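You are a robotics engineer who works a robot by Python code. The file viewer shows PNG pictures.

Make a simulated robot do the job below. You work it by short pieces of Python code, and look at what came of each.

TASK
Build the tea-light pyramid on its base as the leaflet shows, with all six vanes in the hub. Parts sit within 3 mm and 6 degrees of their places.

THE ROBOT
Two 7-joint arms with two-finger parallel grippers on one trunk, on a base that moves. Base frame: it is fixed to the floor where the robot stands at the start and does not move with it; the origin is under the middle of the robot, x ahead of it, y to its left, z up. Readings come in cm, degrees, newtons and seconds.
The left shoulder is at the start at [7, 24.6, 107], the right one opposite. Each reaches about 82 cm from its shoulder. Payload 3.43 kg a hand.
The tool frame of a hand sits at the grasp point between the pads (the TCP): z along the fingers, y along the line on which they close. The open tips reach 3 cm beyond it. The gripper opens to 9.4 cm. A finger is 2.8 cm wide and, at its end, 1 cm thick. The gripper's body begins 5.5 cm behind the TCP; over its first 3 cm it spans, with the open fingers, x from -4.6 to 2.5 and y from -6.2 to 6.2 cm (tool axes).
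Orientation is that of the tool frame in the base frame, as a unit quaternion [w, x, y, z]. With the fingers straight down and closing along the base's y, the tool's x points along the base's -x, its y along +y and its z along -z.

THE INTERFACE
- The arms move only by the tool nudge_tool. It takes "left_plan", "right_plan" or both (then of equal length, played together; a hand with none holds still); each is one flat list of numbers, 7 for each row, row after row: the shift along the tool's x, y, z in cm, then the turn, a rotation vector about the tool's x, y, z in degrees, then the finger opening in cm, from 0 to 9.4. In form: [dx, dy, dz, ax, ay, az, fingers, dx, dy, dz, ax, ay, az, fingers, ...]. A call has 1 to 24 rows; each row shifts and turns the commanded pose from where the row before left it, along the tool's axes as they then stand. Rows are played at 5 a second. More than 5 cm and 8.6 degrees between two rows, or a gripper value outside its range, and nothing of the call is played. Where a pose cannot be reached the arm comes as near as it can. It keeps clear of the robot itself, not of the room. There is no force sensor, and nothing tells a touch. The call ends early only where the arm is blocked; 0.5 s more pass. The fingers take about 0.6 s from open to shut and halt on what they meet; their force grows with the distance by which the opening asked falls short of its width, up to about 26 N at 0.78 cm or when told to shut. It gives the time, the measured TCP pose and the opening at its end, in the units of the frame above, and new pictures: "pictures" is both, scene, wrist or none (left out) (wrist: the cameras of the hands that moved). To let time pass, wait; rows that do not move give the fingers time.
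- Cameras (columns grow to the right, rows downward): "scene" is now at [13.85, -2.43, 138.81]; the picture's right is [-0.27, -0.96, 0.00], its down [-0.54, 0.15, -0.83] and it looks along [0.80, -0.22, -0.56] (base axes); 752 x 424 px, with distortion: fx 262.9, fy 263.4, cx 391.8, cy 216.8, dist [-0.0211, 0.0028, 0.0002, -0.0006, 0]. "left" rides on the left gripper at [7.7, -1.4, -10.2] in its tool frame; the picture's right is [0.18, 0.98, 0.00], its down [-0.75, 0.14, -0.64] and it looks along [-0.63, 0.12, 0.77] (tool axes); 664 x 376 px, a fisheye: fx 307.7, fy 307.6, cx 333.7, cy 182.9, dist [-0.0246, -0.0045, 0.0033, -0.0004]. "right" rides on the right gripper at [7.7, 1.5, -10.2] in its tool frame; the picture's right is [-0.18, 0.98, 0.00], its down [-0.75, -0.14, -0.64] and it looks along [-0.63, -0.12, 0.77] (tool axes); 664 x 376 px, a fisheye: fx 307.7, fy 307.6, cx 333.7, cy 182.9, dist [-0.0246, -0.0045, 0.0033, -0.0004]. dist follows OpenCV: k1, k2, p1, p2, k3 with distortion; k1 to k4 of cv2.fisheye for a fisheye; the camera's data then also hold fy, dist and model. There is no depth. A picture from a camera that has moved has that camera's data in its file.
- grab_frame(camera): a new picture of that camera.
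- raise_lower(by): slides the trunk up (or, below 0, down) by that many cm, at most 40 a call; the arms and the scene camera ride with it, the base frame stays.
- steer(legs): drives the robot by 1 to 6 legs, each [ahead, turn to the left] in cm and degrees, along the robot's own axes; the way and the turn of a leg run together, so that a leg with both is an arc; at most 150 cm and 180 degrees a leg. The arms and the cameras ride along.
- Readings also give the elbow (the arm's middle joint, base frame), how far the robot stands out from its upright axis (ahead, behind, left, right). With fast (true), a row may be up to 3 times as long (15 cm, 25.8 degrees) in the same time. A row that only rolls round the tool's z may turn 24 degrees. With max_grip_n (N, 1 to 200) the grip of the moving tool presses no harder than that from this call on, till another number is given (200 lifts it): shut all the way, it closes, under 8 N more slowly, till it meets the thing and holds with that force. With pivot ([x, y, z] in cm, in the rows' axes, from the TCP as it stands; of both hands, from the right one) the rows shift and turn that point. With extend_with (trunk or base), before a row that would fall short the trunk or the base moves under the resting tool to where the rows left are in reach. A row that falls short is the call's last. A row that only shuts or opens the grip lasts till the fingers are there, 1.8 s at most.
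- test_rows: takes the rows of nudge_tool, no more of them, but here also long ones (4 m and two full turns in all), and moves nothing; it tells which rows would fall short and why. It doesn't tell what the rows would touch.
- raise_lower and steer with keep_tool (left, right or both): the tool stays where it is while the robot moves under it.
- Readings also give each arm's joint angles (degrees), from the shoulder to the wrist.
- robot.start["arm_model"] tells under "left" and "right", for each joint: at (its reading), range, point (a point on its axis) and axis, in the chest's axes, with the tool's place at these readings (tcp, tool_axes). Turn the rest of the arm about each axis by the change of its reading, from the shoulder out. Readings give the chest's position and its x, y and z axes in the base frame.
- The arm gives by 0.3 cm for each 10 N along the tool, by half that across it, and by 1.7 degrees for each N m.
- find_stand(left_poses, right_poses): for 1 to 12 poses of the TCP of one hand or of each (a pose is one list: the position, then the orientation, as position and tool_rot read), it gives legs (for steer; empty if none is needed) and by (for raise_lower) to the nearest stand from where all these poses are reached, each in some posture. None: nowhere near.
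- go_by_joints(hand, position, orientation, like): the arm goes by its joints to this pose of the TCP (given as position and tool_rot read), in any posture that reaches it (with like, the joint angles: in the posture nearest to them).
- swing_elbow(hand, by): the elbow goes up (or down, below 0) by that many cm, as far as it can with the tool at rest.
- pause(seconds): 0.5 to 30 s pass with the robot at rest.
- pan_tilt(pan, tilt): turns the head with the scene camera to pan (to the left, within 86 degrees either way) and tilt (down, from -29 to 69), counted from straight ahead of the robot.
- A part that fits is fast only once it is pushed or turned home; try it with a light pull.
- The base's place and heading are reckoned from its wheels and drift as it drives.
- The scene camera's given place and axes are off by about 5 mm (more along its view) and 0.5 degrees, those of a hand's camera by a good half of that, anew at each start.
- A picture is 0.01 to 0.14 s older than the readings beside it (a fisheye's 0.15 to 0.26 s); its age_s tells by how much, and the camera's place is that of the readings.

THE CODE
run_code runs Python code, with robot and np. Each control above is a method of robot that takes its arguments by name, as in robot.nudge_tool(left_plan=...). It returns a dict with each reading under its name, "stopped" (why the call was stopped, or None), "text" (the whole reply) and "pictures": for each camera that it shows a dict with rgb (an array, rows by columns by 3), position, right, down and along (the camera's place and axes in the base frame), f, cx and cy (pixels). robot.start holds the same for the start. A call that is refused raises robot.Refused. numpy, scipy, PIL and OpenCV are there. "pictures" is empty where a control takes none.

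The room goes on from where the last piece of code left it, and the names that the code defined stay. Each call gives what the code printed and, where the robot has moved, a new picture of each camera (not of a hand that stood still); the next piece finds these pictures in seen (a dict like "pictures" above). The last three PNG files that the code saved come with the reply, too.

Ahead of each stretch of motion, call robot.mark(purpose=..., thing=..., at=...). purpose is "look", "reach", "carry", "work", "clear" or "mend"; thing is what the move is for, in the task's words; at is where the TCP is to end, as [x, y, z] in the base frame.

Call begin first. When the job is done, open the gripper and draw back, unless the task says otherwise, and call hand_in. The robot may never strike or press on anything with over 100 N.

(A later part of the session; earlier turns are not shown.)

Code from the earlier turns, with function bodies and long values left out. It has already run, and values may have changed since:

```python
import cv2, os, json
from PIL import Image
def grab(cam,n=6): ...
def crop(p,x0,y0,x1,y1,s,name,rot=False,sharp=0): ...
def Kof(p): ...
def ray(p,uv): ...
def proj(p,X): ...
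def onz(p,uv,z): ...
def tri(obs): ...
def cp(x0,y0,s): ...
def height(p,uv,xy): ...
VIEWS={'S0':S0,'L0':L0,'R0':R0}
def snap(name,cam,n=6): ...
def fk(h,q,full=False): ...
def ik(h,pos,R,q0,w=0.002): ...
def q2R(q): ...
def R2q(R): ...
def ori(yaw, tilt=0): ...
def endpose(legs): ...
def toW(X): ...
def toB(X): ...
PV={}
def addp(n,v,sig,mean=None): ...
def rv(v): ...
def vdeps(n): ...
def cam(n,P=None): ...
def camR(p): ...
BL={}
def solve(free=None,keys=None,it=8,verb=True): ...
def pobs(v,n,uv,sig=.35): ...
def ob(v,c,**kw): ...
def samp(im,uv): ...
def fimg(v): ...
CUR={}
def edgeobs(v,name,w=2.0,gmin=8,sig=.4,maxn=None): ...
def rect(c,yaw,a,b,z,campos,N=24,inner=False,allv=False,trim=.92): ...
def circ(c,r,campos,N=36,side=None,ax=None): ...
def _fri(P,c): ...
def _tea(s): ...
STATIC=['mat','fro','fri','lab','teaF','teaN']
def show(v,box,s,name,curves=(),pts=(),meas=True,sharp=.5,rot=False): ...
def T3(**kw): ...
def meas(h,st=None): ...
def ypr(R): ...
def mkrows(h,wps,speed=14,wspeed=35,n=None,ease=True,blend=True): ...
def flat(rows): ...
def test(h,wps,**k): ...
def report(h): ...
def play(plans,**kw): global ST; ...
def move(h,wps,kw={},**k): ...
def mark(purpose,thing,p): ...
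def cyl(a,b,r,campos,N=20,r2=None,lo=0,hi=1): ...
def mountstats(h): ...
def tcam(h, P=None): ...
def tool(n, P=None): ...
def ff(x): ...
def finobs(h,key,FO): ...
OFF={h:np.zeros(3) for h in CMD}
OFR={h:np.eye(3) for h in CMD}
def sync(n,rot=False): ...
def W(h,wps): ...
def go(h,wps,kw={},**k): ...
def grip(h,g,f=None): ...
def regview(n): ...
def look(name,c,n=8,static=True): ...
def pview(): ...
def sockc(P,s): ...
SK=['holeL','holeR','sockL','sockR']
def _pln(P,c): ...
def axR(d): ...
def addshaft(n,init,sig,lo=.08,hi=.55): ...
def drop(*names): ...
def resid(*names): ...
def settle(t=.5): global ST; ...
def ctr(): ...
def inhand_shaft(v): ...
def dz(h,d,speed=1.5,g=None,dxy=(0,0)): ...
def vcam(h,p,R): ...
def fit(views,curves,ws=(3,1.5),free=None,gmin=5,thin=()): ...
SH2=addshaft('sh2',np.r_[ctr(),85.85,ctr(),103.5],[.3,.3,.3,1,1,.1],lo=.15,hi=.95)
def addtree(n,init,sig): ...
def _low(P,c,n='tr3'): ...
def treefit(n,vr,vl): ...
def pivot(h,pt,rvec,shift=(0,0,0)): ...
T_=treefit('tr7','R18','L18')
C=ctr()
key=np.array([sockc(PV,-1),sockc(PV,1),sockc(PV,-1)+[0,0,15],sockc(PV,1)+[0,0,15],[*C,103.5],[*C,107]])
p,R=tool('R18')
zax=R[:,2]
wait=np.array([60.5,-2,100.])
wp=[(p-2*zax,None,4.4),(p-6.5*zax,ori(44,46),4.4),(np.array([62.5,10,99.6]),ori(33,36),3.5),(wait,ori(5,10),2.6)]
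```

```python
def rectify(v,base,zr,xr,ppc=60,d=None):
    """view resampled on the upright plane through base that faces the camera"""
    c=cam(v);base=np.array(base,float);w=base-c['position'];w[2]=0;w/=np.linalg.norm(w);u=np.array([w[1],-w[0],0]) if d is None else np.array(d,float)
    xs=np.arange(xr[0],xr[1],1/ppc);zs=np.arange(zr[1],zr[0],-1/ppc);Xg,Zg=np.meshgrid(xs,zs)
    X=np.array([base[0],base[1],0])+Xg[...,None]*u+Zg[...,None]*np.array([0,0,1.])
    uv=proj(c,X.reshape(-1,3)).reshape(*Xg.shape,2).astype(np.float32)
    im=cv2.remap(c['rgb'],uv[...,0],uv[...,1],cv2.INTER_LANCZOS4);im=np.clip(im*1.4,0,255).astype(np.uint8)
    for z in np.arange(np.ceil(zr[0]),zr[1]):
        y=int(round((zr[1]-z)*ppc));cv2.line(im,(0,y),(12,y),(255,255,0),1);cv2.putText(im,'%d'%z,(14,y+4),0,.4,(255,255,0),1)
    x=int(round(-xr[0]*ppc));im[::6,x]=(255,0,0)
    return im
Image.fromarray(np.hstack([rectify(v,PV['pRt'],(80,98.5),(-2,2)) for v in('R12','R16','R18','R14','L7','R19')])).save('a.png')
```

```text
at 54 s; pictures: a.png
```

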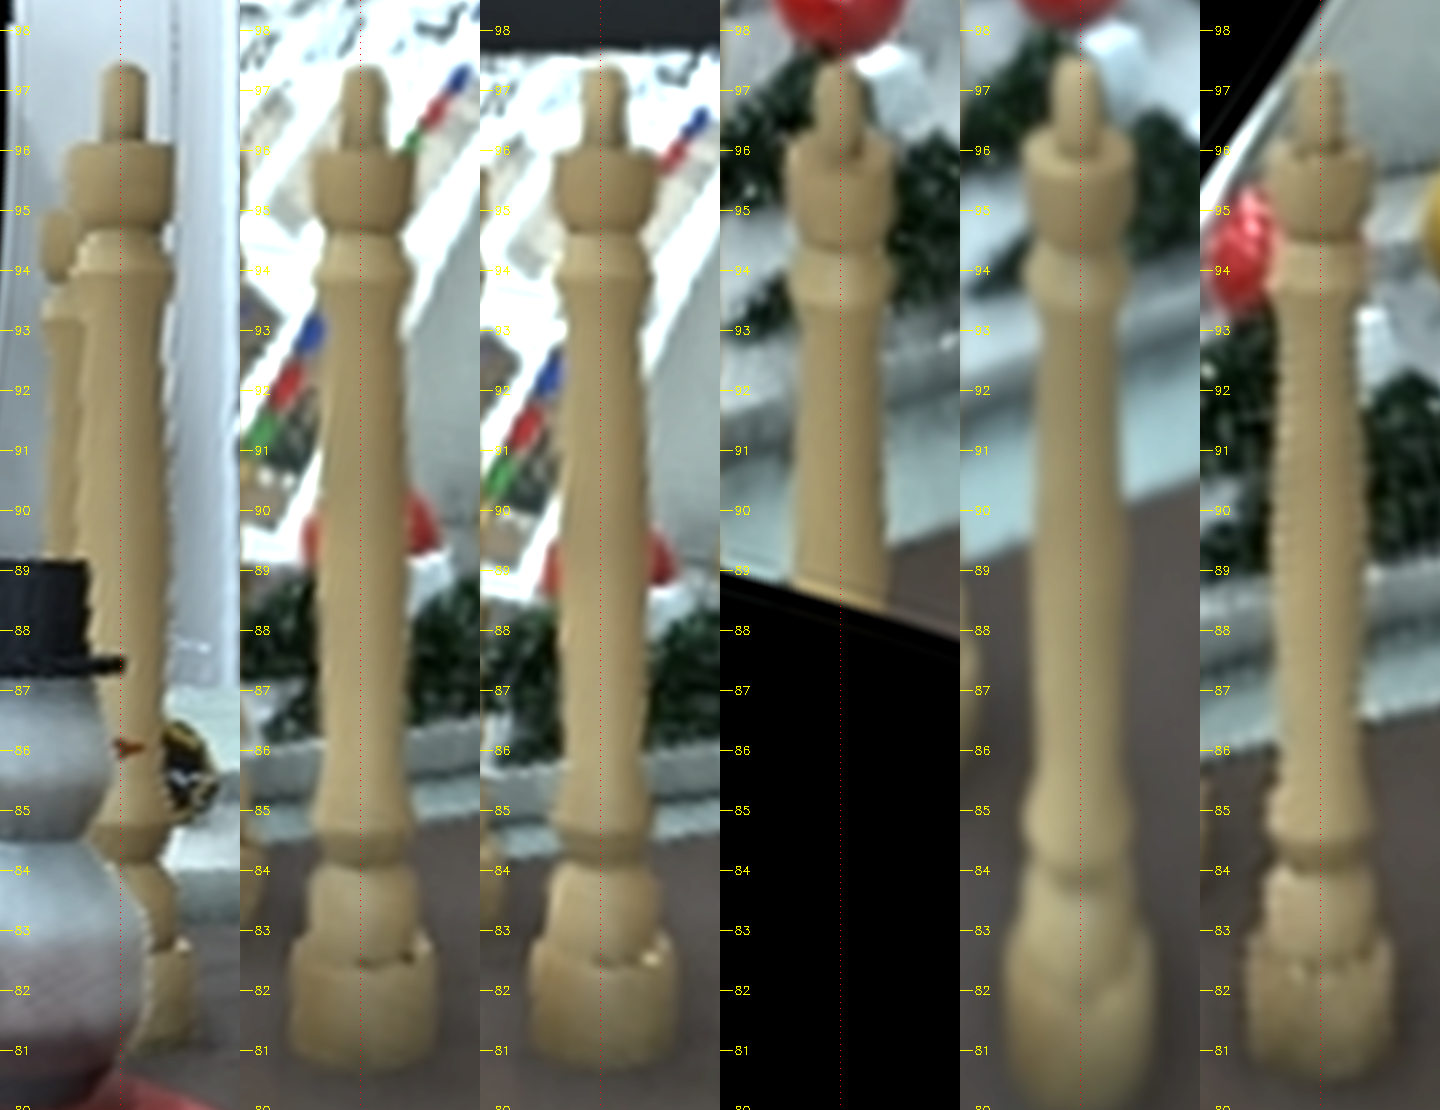

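```python
# pillar profile, h measured from its lower shoulder
half=[(-1.4,.29),(-1.28,.39),(-.001,.39),(0,.85),(.1,.88),(1.05,.88),(1.35,.72),(1.45,.66),(2.05,.85),(2.6,.72),(3.3,.65),(5,.72),(6.65,.77)]
PIL=np.array(half+[(13.3-h,r) for h,r in half[::-1][1:]])
HOLD=np.array([(-1.8,1.22),(-.002,1.22)]+[tuple(x) for x in PIL[3:]])
def poseA(x): return x[:3],axR([np.tan(np.radians(x[3])),np.tan(np.radians(x[4])),1])
def revsil(x,prof,campos,hr=None,step=.12,sp=.13):
    b,A=poseA(x);c=A.T@(campos-b)
    hs=[];rs=[]
    for (h0,r0),(h1,r1) in zip(prof[:-1],prof[1:]):
        n=max(1,int((h1-h0)/step));t=np.arange(n)/n;hs+=list(h0+(h1-h0)*t);rs+=list(r0+(r1-r0)*t)
    hs=np.array(hs+[prof[-1][0]]);rs=np.array(rs+[prof[-1][1]]);th=np.radians(np.arange(0,360,3))
    out=[]
    for h,r in zip(hs,rs):
        if hr and not any(a<=h<=b_ for a,b_ in hr): continue
        X=np.c_[r*np.cos(th),r*np.sin(th),np.full(len(th),h)];d=X-c
        if abs(d[0,2])<1e-3: continue
        t=(hs[None]-c[2])/d[:,2:3];rad=np.hypot(c[0]+t*d[:,0:1],c[1]+t*d[:,1:2]);m=np.where(t>0,rad-rs[None],9).min(1)
        for j in np.where(m>-.003)[0]: out.append(X[j])
    out=np.array(out).reshape(-1,3);keep=[]
    if len(out)==0: return out
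    u=(out-c);u/=np.linalg.norm(u,axis=1)[:,None];D=np.linalg.norm(out-c,axis=1).mean()
    for i in range(len(out)):
        if not keep or np.linalg.norm(u[keep]-u[i],axis=1).min()*D>max(sp,D/307*2): keep.append(i)
    return out[keep]
addp('dr',[0.],.03)
def revobs(v,n,prof,w,hr=None,gmin=4,tag=''):
    name=n+tag+'@'+v;L=revsil(PV[n],prof,cam(v)['position'],hr)
    if len(L)==0: return name
    Dn=L*[1,1,0];Dn/=np.linalg.norm(Dn,axis=1)[:,None];T=np.c_[-Dn[:,1],Dn[:,0],np.zeros(len(L))]
    def f(P,c):
        b,A=poseA(P[n]);return (L+Dn*P['dr'][0])@A.T+b,T@A.T,np.ones(len(L),bool)
    CUR[name]=([n,'dr'],f);edgeobs(v,name,w,gmin=gmin);return name
def revfit(n,prof,views,ws=(2.5,1.3),hr={},free=None,gmin=4):
    for w in ws:
        names={v:revobs(v,n,prof,min(w,1.5) if v[0]=='S' else w,hr.get(v),gmin) for v in views}
        SD=solve(free=free or [n],verb=False)
    print(n,PV[n],SD[n]);return names
addp('pR',[*PV['pRt'][:2],82.75,0,0],[.5,.5,.2,1,1]);addp('pL',[*PV['pLt'][:2],82.75,0,0],[.5,.5,.2,1,1])
VIEWS['L19']['mask']=[[(378,114),(400,114),(450,235),(370,240)]]
nR=revfit('pR',HOLD,['L19','L7','L9','R16','R18','R19','S19'],free=['pR','dr'])
nL=revfit('pL',HOLD,['L19','L7','L9','R16','R18','R19','S19'],free=['pL','dr'])
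print(PV['dr']);resid(*nR.values(),*nL.values())
show('L19',(300,0,470,120),8,'a.png',[nR['L19'],nL['L19']]);show('R18',(420,60,510,220),7,'b.png',[nR['R18'],nL['R18']]);
```

```text
pR [76.46 45.51 82.85  0.05 -0.06] [0.01 0.01 0.01 0.05 0.06]
pL [76.52 52.49 82.83  0.01 -0.22] [0.01 0.02 0.01 0.07 0.08]
[0.02]
L19 pR@L19 76 -0.14 0.40; L7 pR@L7 78 0.08 0.25; L9 pR@L9 73 0.01 0.24; R16 pR@R16 28 -0.04 0.98; R18 pR@R18 20 -0.01 0.40; R19 pR@R19 27 0.07 0.30; S19 pR@S19 46 0.15 0.20; L19 pL@L19 65 -0.21 0.29; L7 pL@L7 49 0.13 0.22; L9 pL@L9 56 0.17 0.24; R16 pL@R16 19 -0.09 0.53; R18 pL@R18 17 0.04 0.56; R19 pL@R19 15 0.08 0.39; S19 pL@S19 46 0.12 0.23;
at 54 s; pictures: a.png, b.png
```

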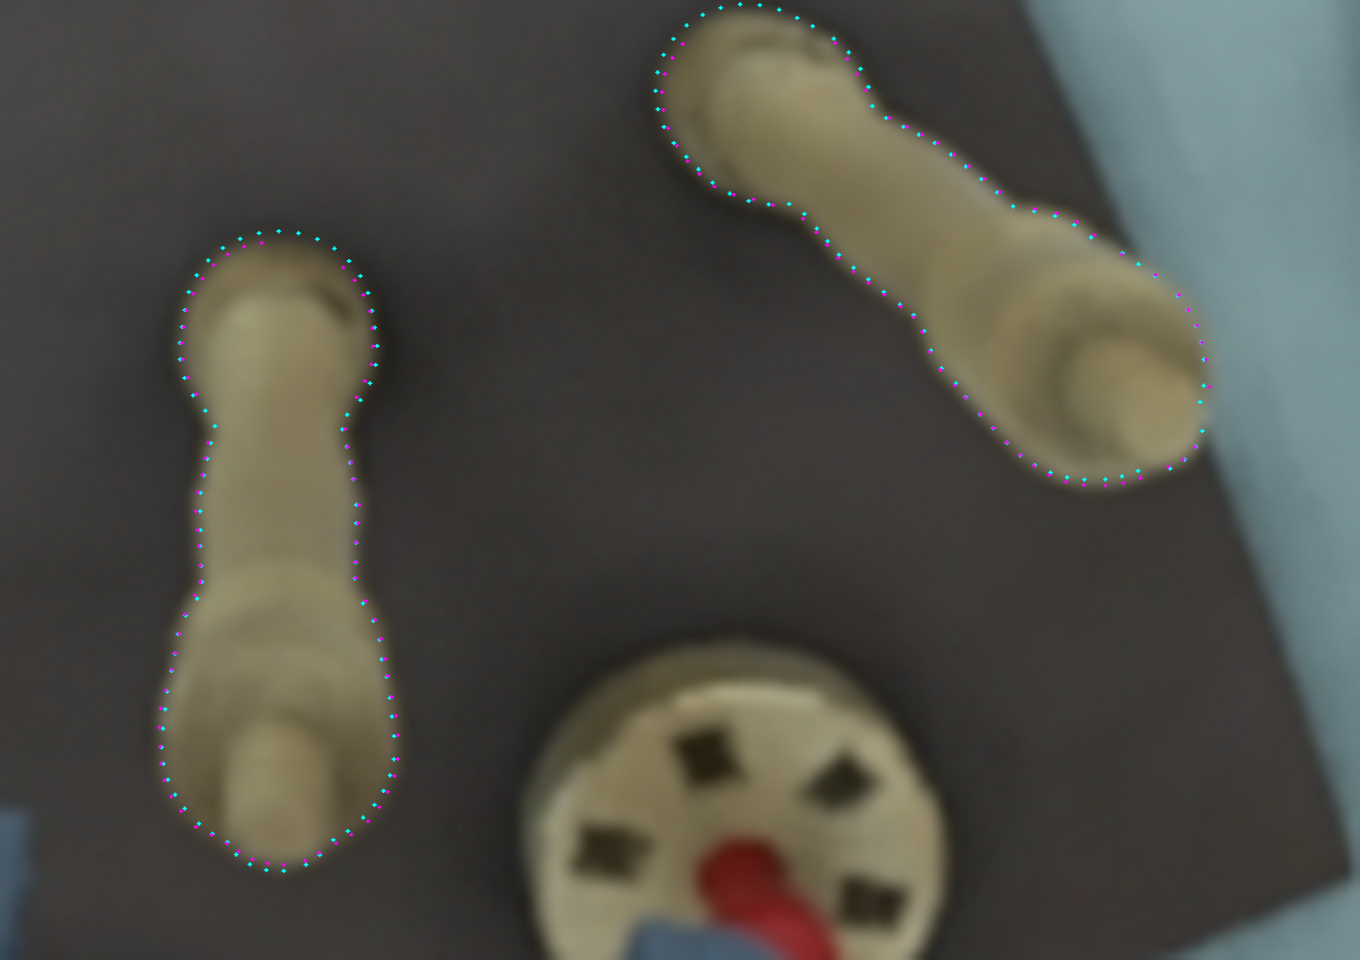

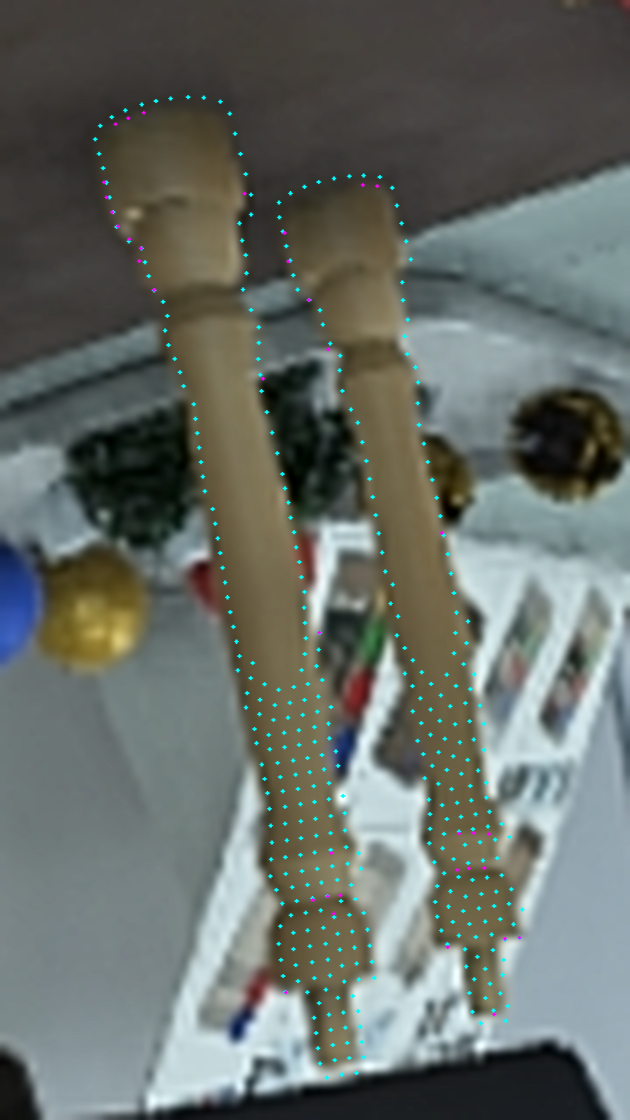

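```python
for k in list(BL):
    if k[0]=='e' and k[1] in('R16','R18') and '@' in k[2]: del BL[k]
SD=solve(verb=False);print(PV['pR'],PV['pL'],PV['sock'])
sync('L19',rot=True)
b,A=poseA(PV['pR']);tgt=b+A[:,2]*13.4
mark('reach','pillar',tgt)
go('left',[(np.r_[tgt[:2],101],ori(-40),3.4),(tgt,ori(-40),3.0)],speed=9)
settle();look('L20','left');sync('L20')
show('L20',(250,0,430,200),6,'a.png',[revobs('L20','pR',HOLD,1.5,[(-2,9)])]);drop('pR@L20')
```

```text
[76.46 45.52 82.84  0.05 -0.08] [76.54 52.51 82.8  -0.01 -0.21] [70.26 21.52 -0.56  6.59 84.76  0.43  1.02]
true [ 76.64  45.51 103.6 ] [-40.08  -0.17  -0.03] off [-0.15  0.03 -0.14] [-0.08 -0.15  0.08]
left at [76.29 45.5  96.11] ypr [-40.23   0.14   0.47] w 3.08 | meas-cmd [-0.04 -0.02  0.01] [ 0.35 -0.25 -0.31] | q [127.3, 38.0, 50.2, 86.2, -32.0, -94.2, 22.8] chest z 106.83 t 56.1
L20 corr [ 0.11 -0.05  0.07  0.03 -0.04  0.06]
true [76.39 45.47 96.18] [-40.14   0.27   0.36] off [-0.06  0.06 -0.08] [-0.19  0.28  0.22]
at 57 s; pictures: scene, left, a.png
```

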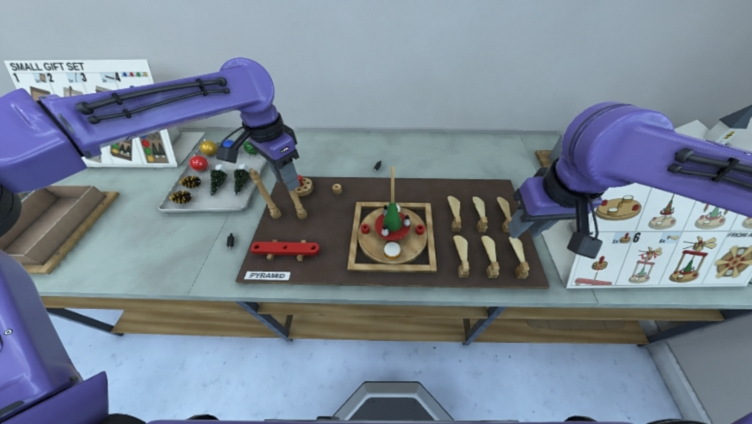

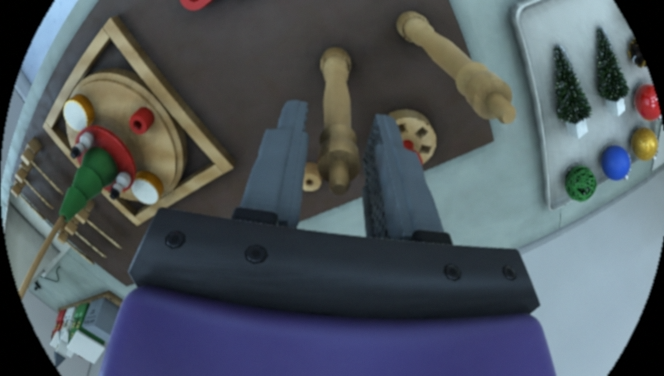

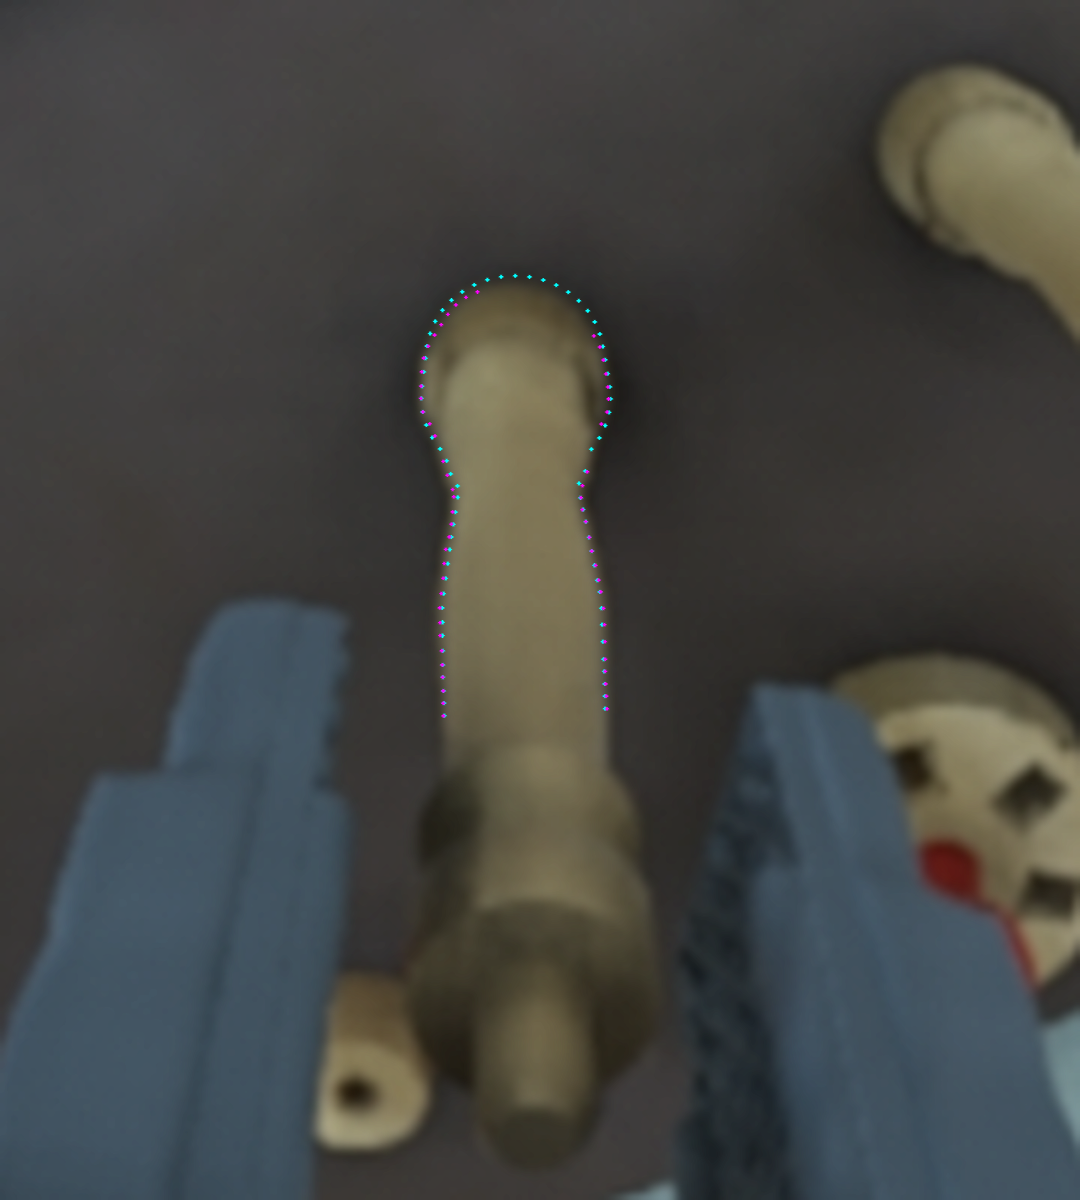

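```python
grip('left',0,20)
p,R=tool('L20');OFR['left']=np.eye(3);OFF['left']=np.array([-.05,.03,-.08])
pt=R.T@(PV['pR'][:3]-p);print('shoulder in tool',pt)
sR=sockc(PV,-1);tg=sR+[0,0,2.2]-ori(0)@pt
wp=[(p+[0,0,2.5],None,0),(p+[.5,-2,5.2],ori(-38),0),([79,30,101.8],ori(-24),0),([78.6,19.5,101.8],ori(-11),0),(tg+[3.5,-.3,1],ori(-3),0),(tg,ori(0),0)]
mark('carry','pillar',tg-[0,0,2.2])
go('left',wp,speed=14)
def looks(k,cams='LRS'):
    settle()
    for c_ in cams: look(c_+str(k),{'L':'left','R':'right','S':'scene'}[c_],8 if c_!='S' else 4)
looks(21);sync('L21')
p,R=tool('L21');addp('pA',[*(p+R@pt),0,0],[.5,.5,.1,2,2])
hr={'L21':[(-2,8.5)],'R21':[(-2,9.5)],'S21':[(-2,9.5)]}
nA={v:revobs(v,'pA',PIL,2,hr[v]) for v in hr}
show('L21',(260,0,420,200),6,'a.png',[nA['L21']]+SK);show('R21',(460,80,600,230),8,'b.png',[nA['R21']]+SK);show('S21',(380,150,460,250),10,'c.png',[nA['S21']]+SK);
```

```text
left at [76.31 45.49 96.12] ypr [-40.23   0.35   0.32] w 1.67 | meas-cmd [-0.03 -0.04  0.02] [ 0.11 -0.32 -0.31] | q [127.3, 38.0, 50.2, 86.2, -32.0, -94.2, 22.7] chest z 106.83 t 57.4
shoulder in tool [ 0.04 -0.   13.34]
left at [ 70.2   15.02 100.28] ypr [ 0.09 -0.24  0.08] w 1.67 | meas-cmd [0.01 0.06 0.06] [0.08 0.24 0.09] | q [133.6, -6.5, 52.4, 70.9, -6.3, -90.0, 79.8] chest z 106.99 t 61.3
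L21 corr [-0.04  0.    0.08 -0.04  0.03 -0.01]
R21 corr [-0.01  0.06  0.1  -0.03 -0.   -0.01]
S21 corr [ 0.01 -0.01  0.    0.01 -0.    0.01]
true [ 70.15  15.04 100.35] [-0.04 -0.22 -0.  ] off [ 0.03 -0.08 -0.13] [ 0.   -0.22  0.04]
at 62 s; pictures: scene, left, a.png, b.png, c.png
```

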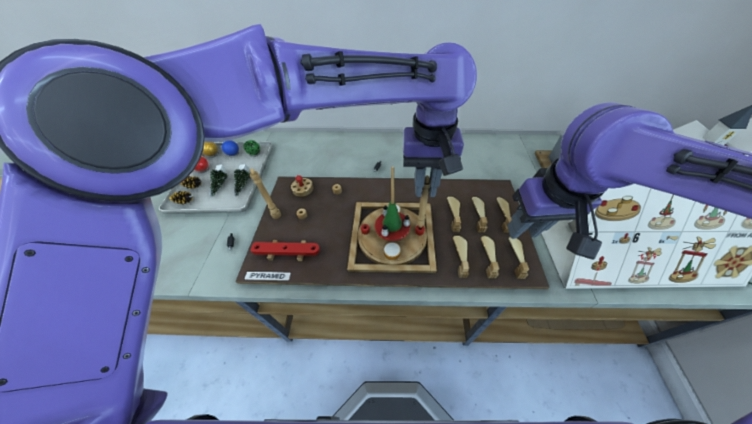

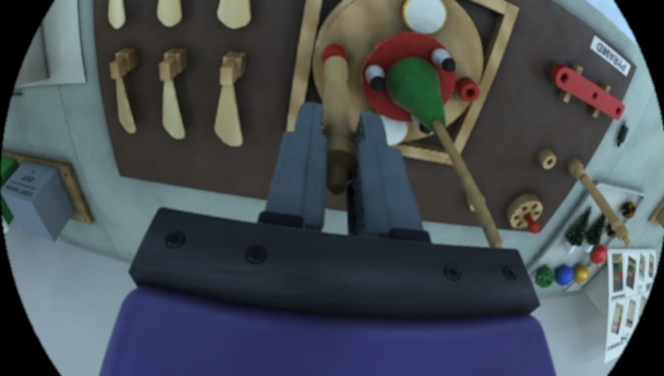

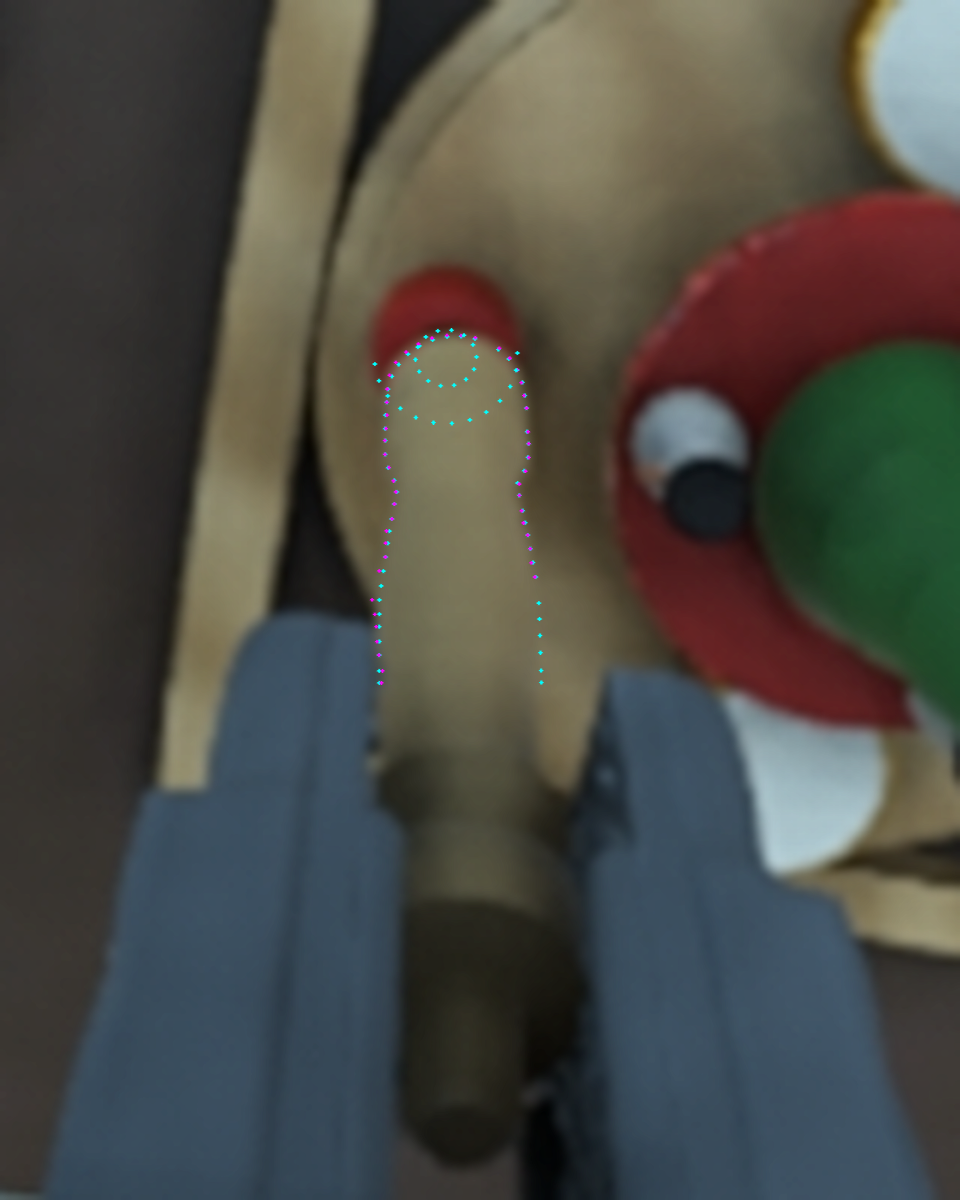

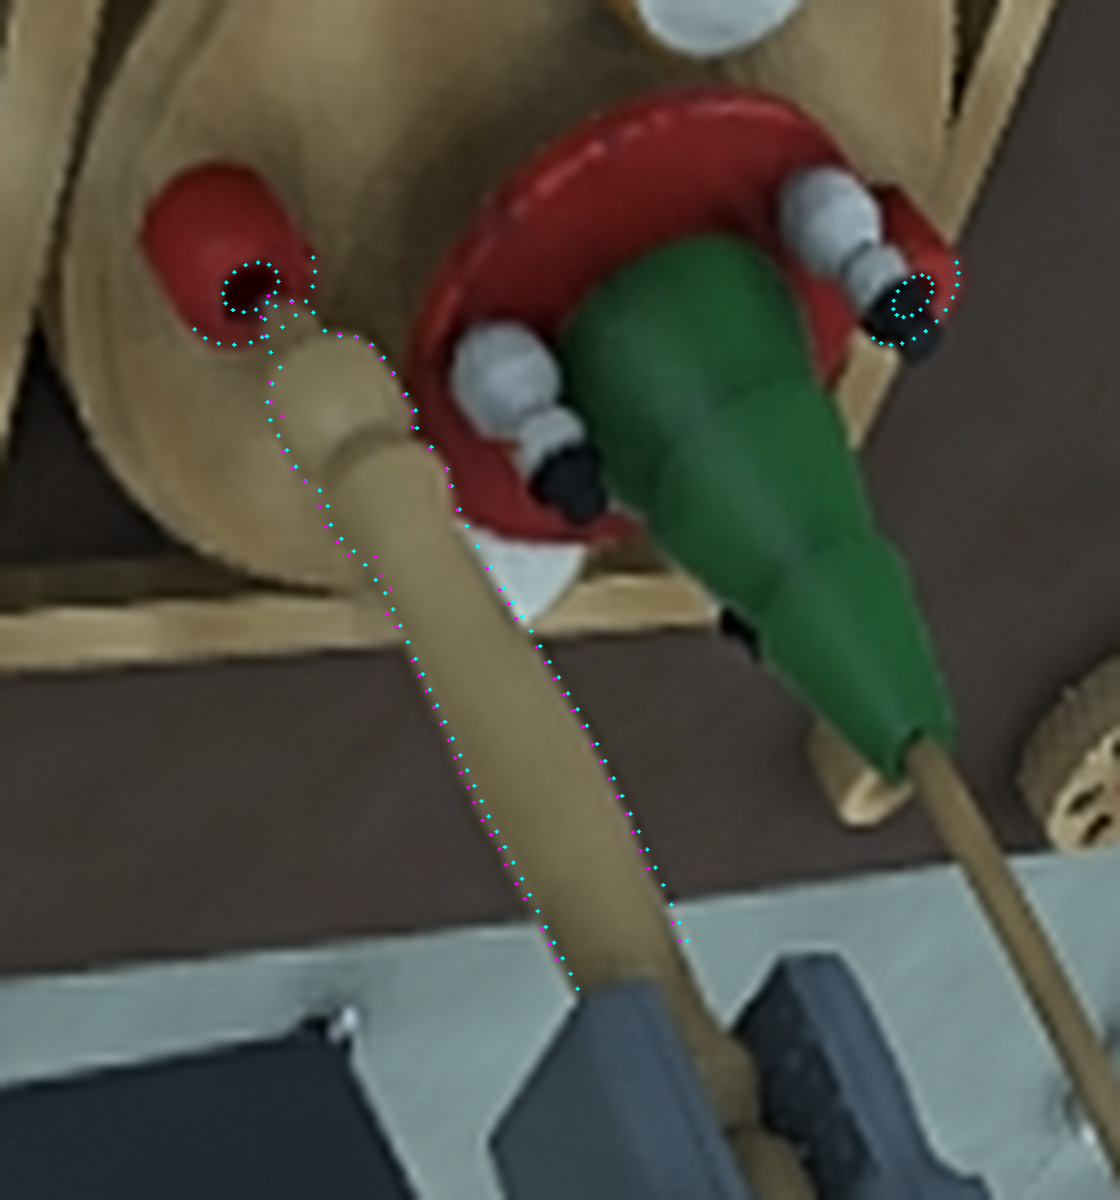

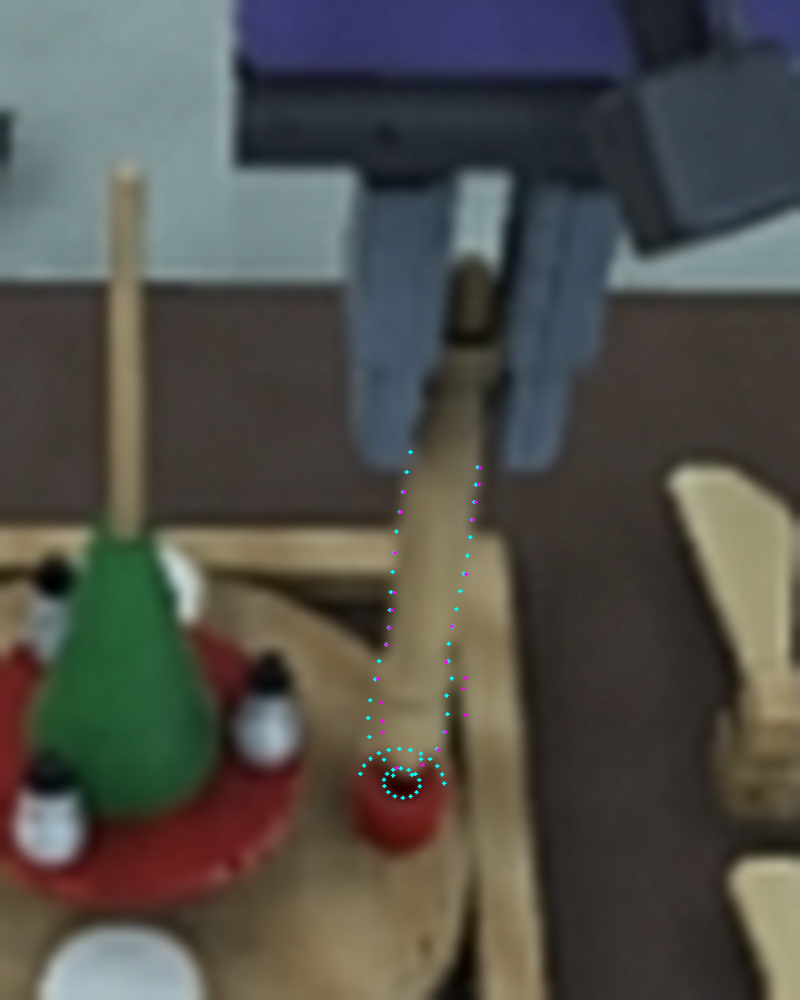

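```python
for c_ in('holeR','sockR'): edgeobs('R19',c_,1.5,gmin=5)
edgeobs('R21','holeR',1.3,gmin=5)
for c_ in('holeL','sockL'): edgeobs('L21',c_,1.5,gmin=5)
for v in('L21','R21','S21'): BL.pop(('e',v,'teaF'),None)
def sockside(s_):
    def f(P,c):
        t=sockc(P,s_);X,T,V=circ(t-[0,0,1.75],P['sock'][6],c,N=24,side='near');X2,T2,V2=cyl(t-[0,0,1.75],t,P['sock'][6],c,N=5,lo=.15,hi=.85)
        return X2,T2,V2
    return f
CUR['ssR']=(['sock'],sockside(-1));CUR['ssL']=(['sock'],sockside(1))
for v in('R19','R21','L21'): edgeobs(v,'ssR',1.3,gmin=5)
nA=revfit('pA',PIL,['L21','R21','S21'],hr=hr)
SD=solve(verb=False);print(PV['pA'],SD['pA'],sockc(PV,-1),PV['v_L21'],PV['v_R21']);resid(*nA.values(),'holeR','ssR')
b,A=poseA(PV['pA']);tip=b-1.4*A[:,2];print('tip',tip,'err',tip-sockc(PV,-1));sync('L21')
show('L21',(300,30,370,110),12,'a.png',[nA['L21']]+SK+['ssR']);show('R21',(470,90,530,160),14,'b.png',[nA['R21']]+SK+['ssR']);
```

```text
pA [70.06 15.03 86.97  0.82  0.09] [0.01 0.01 0.02 0.23 0.13]
[70.06 15.02 86.98  0.4  -0.01] [0.03 0.02 0.04 0.26 0.13] [70.2  14.92 84.76] [-0.02 -0.02  0.06 -0.03  0.03 -0.  ] [-0.03  0.07  0.09 -0.05 -0.02 -0.01]
L5 holeR 14 -0.08 0.13; R2 holeR 14 0.26 0.26; L0 holeR 13 0.52 0.52; L6 holeR 14 -0.15 0.27; L21 pA@L21 47 -0.06 0.14; R21 pA@R21 67 -0.04 0.12; S21 pA@S21 24 0.07 0.17; R19 holeR 12 0.01 0.15; R21 holeR 11 0.17 0.18; R19 ssR 10 -0.19 0.47; R21 ssR 10 -0.21 0.43; L21 ssR 9 -0.61 0.65; 
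tip [70.05 15.02 85.58] err [-0.15  0.09  0.82]
true [ 70.17  15.02 100.34] [-0.03 -0.22  0.01] off [ 0.02 -0.06 -0.11] [-0.01 -0.22  0.03]
at 62 s; pictures: a.png, b.png
```

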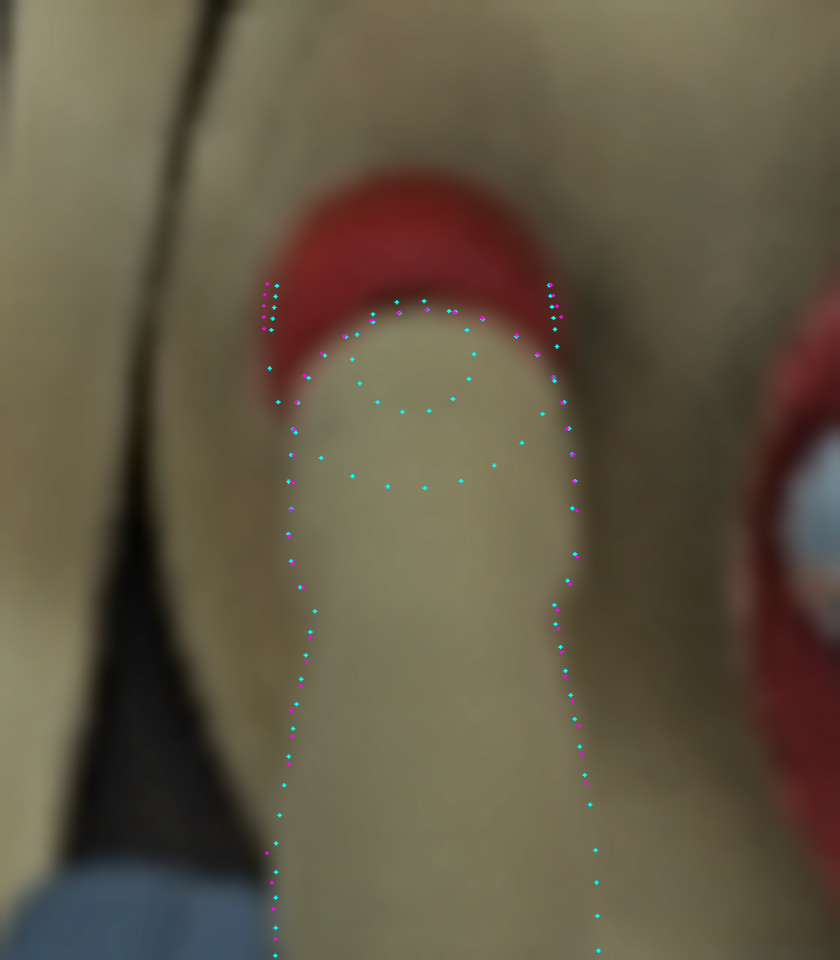

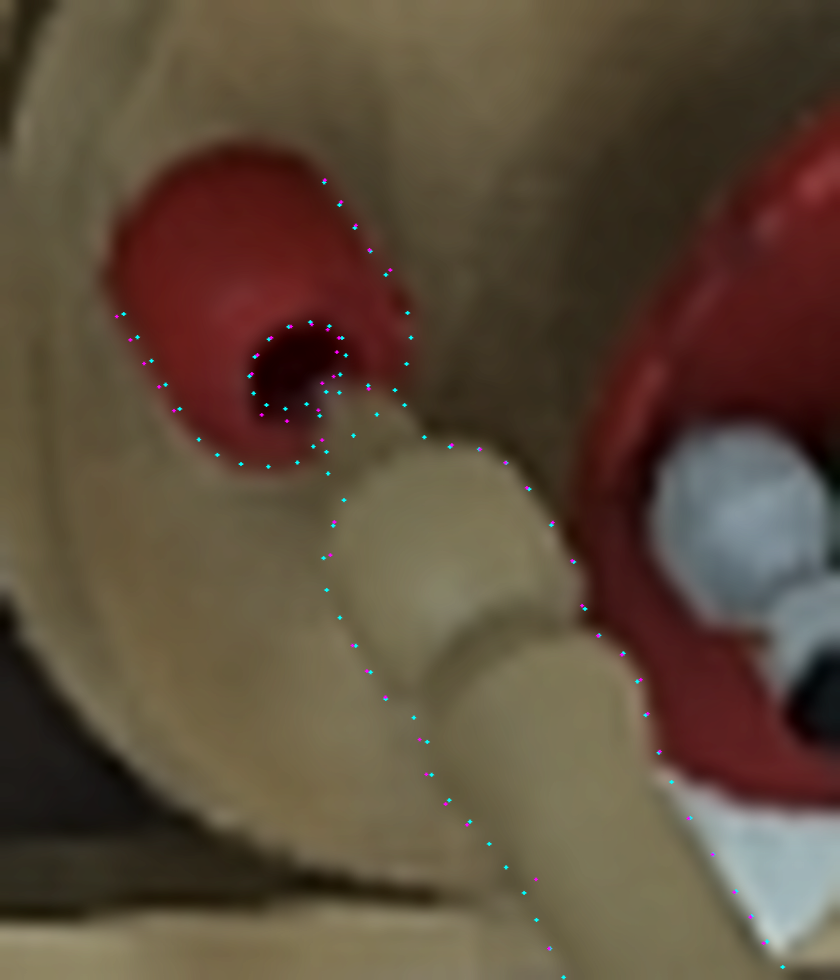

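```python
addp('ssr',[1.06],.1)
def sockside(s_):
    def f(P,c):
        t=sockc(P,s_);return cyl(t-[0,0,1.75],t,P['ssr'][0],c,N=5,lo=.15,hi=.8)
    return f
CUR['ssR']=(['sock','ssr'],sockside(-1));CUR['ssL']=(['sock','ssr'],sockside(1))
for v in('R19','R21','L21'): edgeobs(v,'ssR',1.3,gmin=5)
p1,R1=pivot('left',tip,[0,-.3,0],[.15,-.10,0])
move('left',[(p1-[0,0,.3],R1,0),(p1-[0,0,1.7],R1,0)],speed=2)
looks(22,'LR');sync('L22')
p,R=tool('L21');pt=R.T@(PV['pA'][:3]-p);print(pt)
def pilfit(n,k,views,prof=PIL,hr0=(.02,8.5)):
    p,R=tool('L%d'%k);addp(n,[*(p+R@pt),0,0],[.5,.5,.3,2,2])
    nm=revfit(n,prof,views,hr={v:[hr0] for v in views});print('shoulder in tool',R.T@(PV[n][:3]-p));return nm
nA=pilfit('pA2',22,['L22','R22'])
show('L22',(290,20,380,140),8,'a.png',[nA['L22']]+SK);show('R22',(470,90,560,200),9,'b.png',[nA['R22']]+SK);
```

```text
left at [70.34 14.89 98.59] ypr [-0.02  0.21  0.15] w 1.68 | meas-cmd [0.08 0.03 0.07] [ 0.15  0.09 -0.02] | q [131.9, -6.4, 52.6, 72.0, -9.4, -87.5, 80.1] chest z 106.98 t 63.5
L22 corr [-0.07 -0.03  0.03 -0.06  0.02  0.07]
R22 corr [-0.02  0.03  0.07 -0.02 -0.05 -0.01]
true [70.25 14.84 98.62] [-0.06  0.27  0.06] off [ 0.01  0.01 -0.1 ] [-0.06 -0.03  0.06]
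[ 0.06 -0.01 13.36]
pA2 [70.2  14.87 85.29  0.67  0.02] [0.01 0.01 0.03 0.23 0.12]
shoulder in tool [ 0.11  0.02 13.33]
at 64 s; pictures: scene, left, a.png, b.png
```

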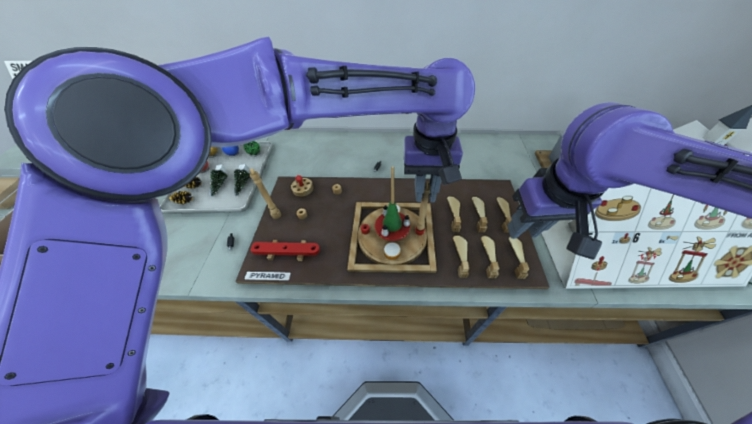

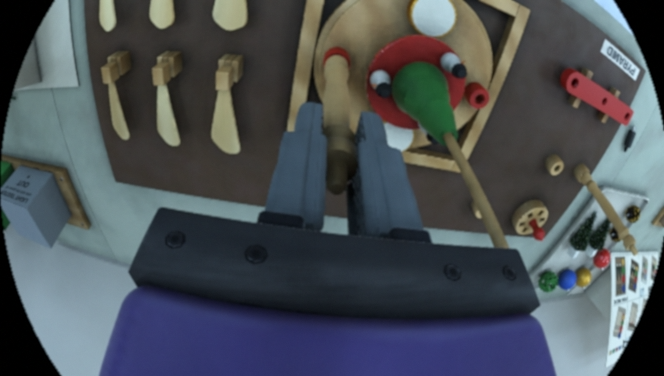

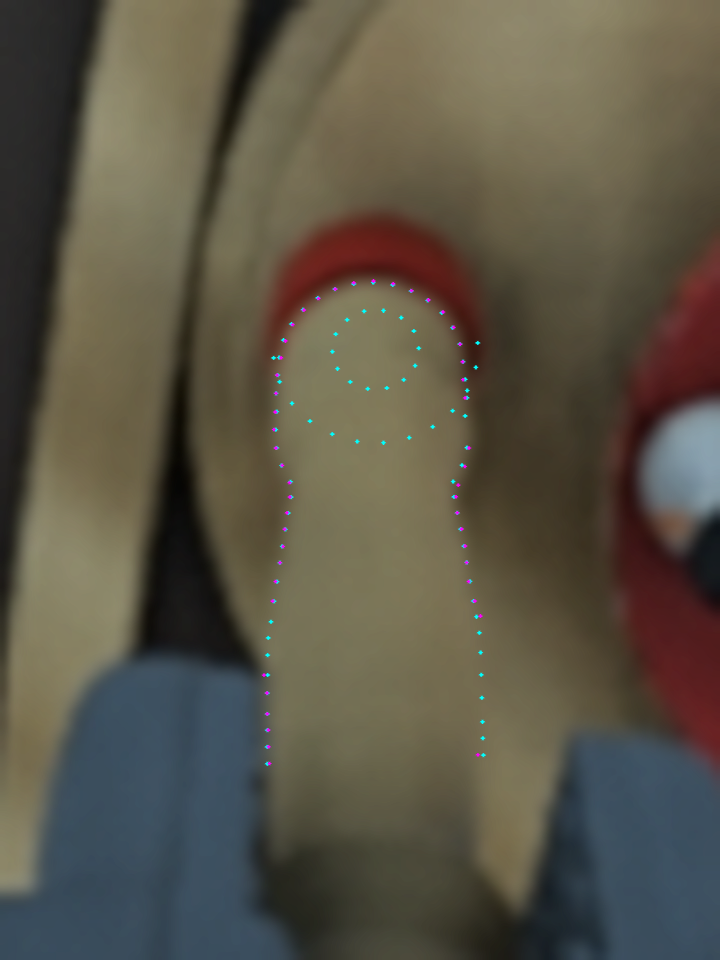

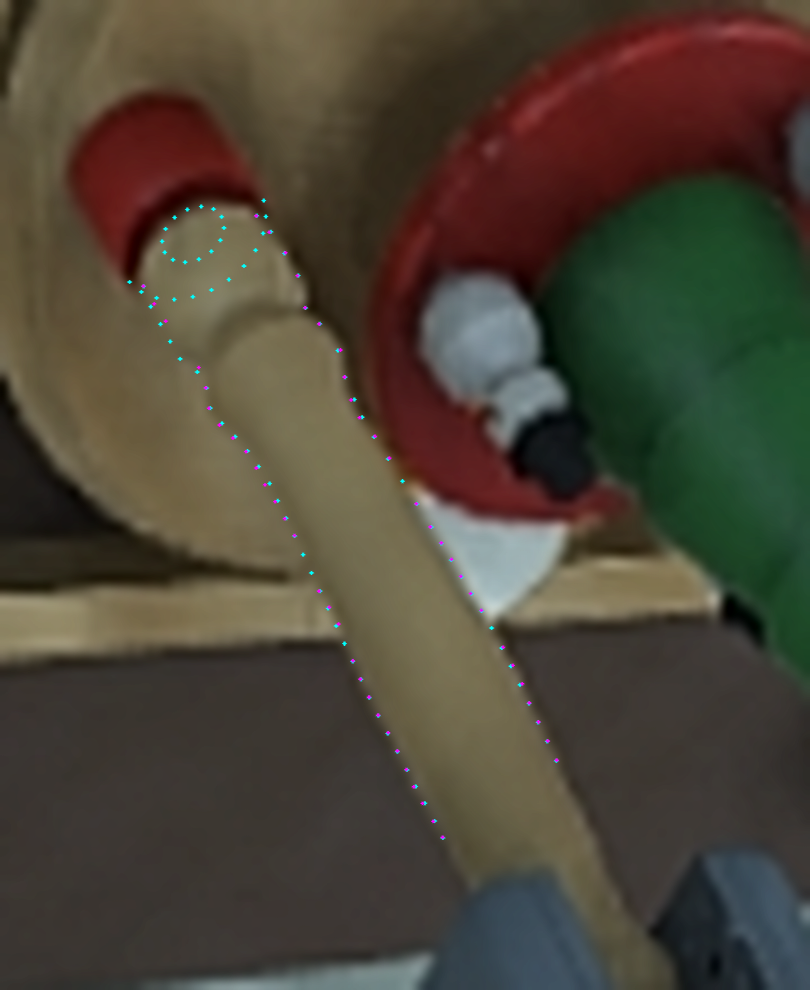

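```python
mark('work','pillar',tool('L22')[0]-[0,0,.53])
dz('left',-.93,speed=1.5,dxy=(-.02,.03))
looks(23,'LR');sync('L23');nA=pilfit('pA3',23,['L23','R23'])
show('R23',(470,90,560,200),9,'b.png',[nA['R23']]+SK,meas=False);
```

```text
left at [70.26 14.9  98.17] ypr [-0.13  0.47 -0.05] w 1.68 | meas-cmd [0.03 0.02 0.58] [-0.05 -0.17 -0.14] | q [131.6, -6.4, 52.2, 72.5, -10.0, -86.3, 79.7] chest z 107.06 t 65.4
L23 corr [-0.06  0.01  0.01 -0.   -0.03 -0.01]
R23 corr [ 0.04 -0.02 -0.04 -0.06 -0.02  0.  ]
true [70.2  14.92 98.17] [-0.08  0.47 -0.08] off [ 0.04 -0.03 -0.58] [0.08 0.17 0.08]
pA3 [70.18 14.92 84.87  0.38  0.17] [0.02 0.01 0.04 0.28 0.13]
shoulder in tool [ 0.12  0.03 13.3 ]
at 66 s; pictures: scene, left, b.png
```

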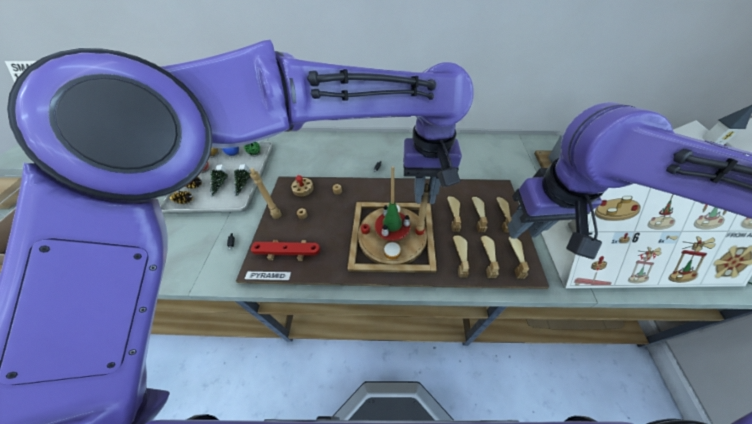

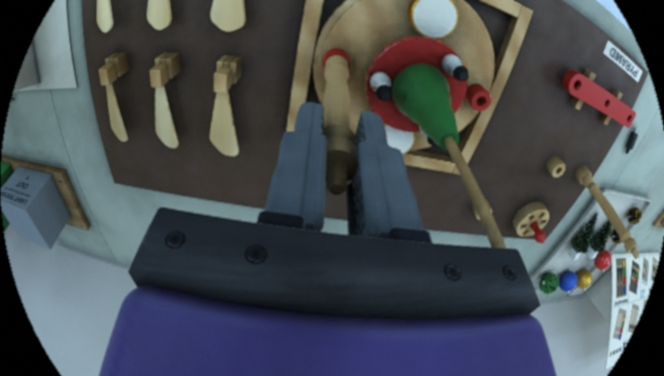

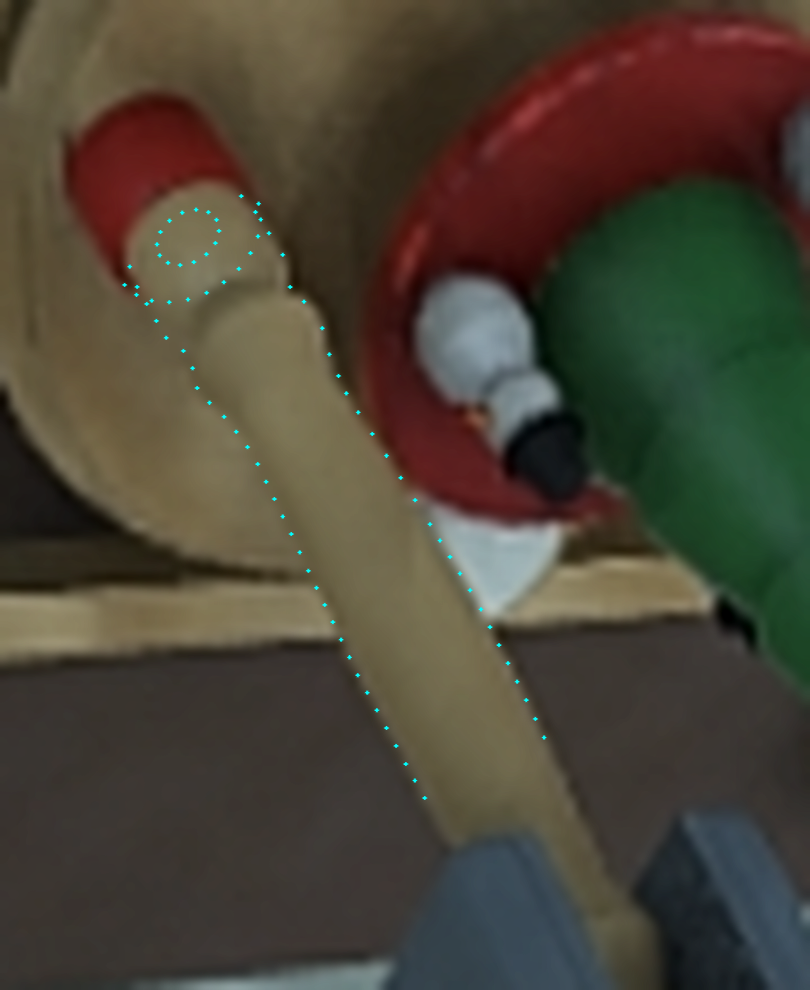

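```python
dz('left',.66,speed=1.5)
looks(24,'LR');sync('L24');nA=pilfit('pA4',24,['L24','R24'])
a=np.hstack([VIEWS[v]['rgb'][80:160,465:545] for v in('R23','R24')]);crop(a,0,0,160,80,9,'a.png')
```

```text
left at [70.28 14.89 98.29] ypr [-0.14  0.23  0.03] w 1.68 | meas-cmd [0.04 0.   0.04] [ 0.03  0.07 -0.14] | q [131.9, -6.5, 52.2, 72.3, -9.5, -86.9, 79.7] chest z 106.92 t 67.2
L24 corr [-0.04 -0.    0.06  0.02 -0.01  0.06]
R24 corr [ 0.11  0.05 -0.19 -0.06 -0.03 -0.03]
true [70.24 14.88 98.37] [-0.06  0.26  0.02] off [-0.    0.   -0.11] [-0.02 -0.04  0.06]
pA4 [70.2  14.91 85.04  0.58  0.04] [0.02 0.01 0.04 0.25 0.12]
shoulder in tool [ 0.1   0.02 13.32]
at 68 s; pictures: scene, a.png
```

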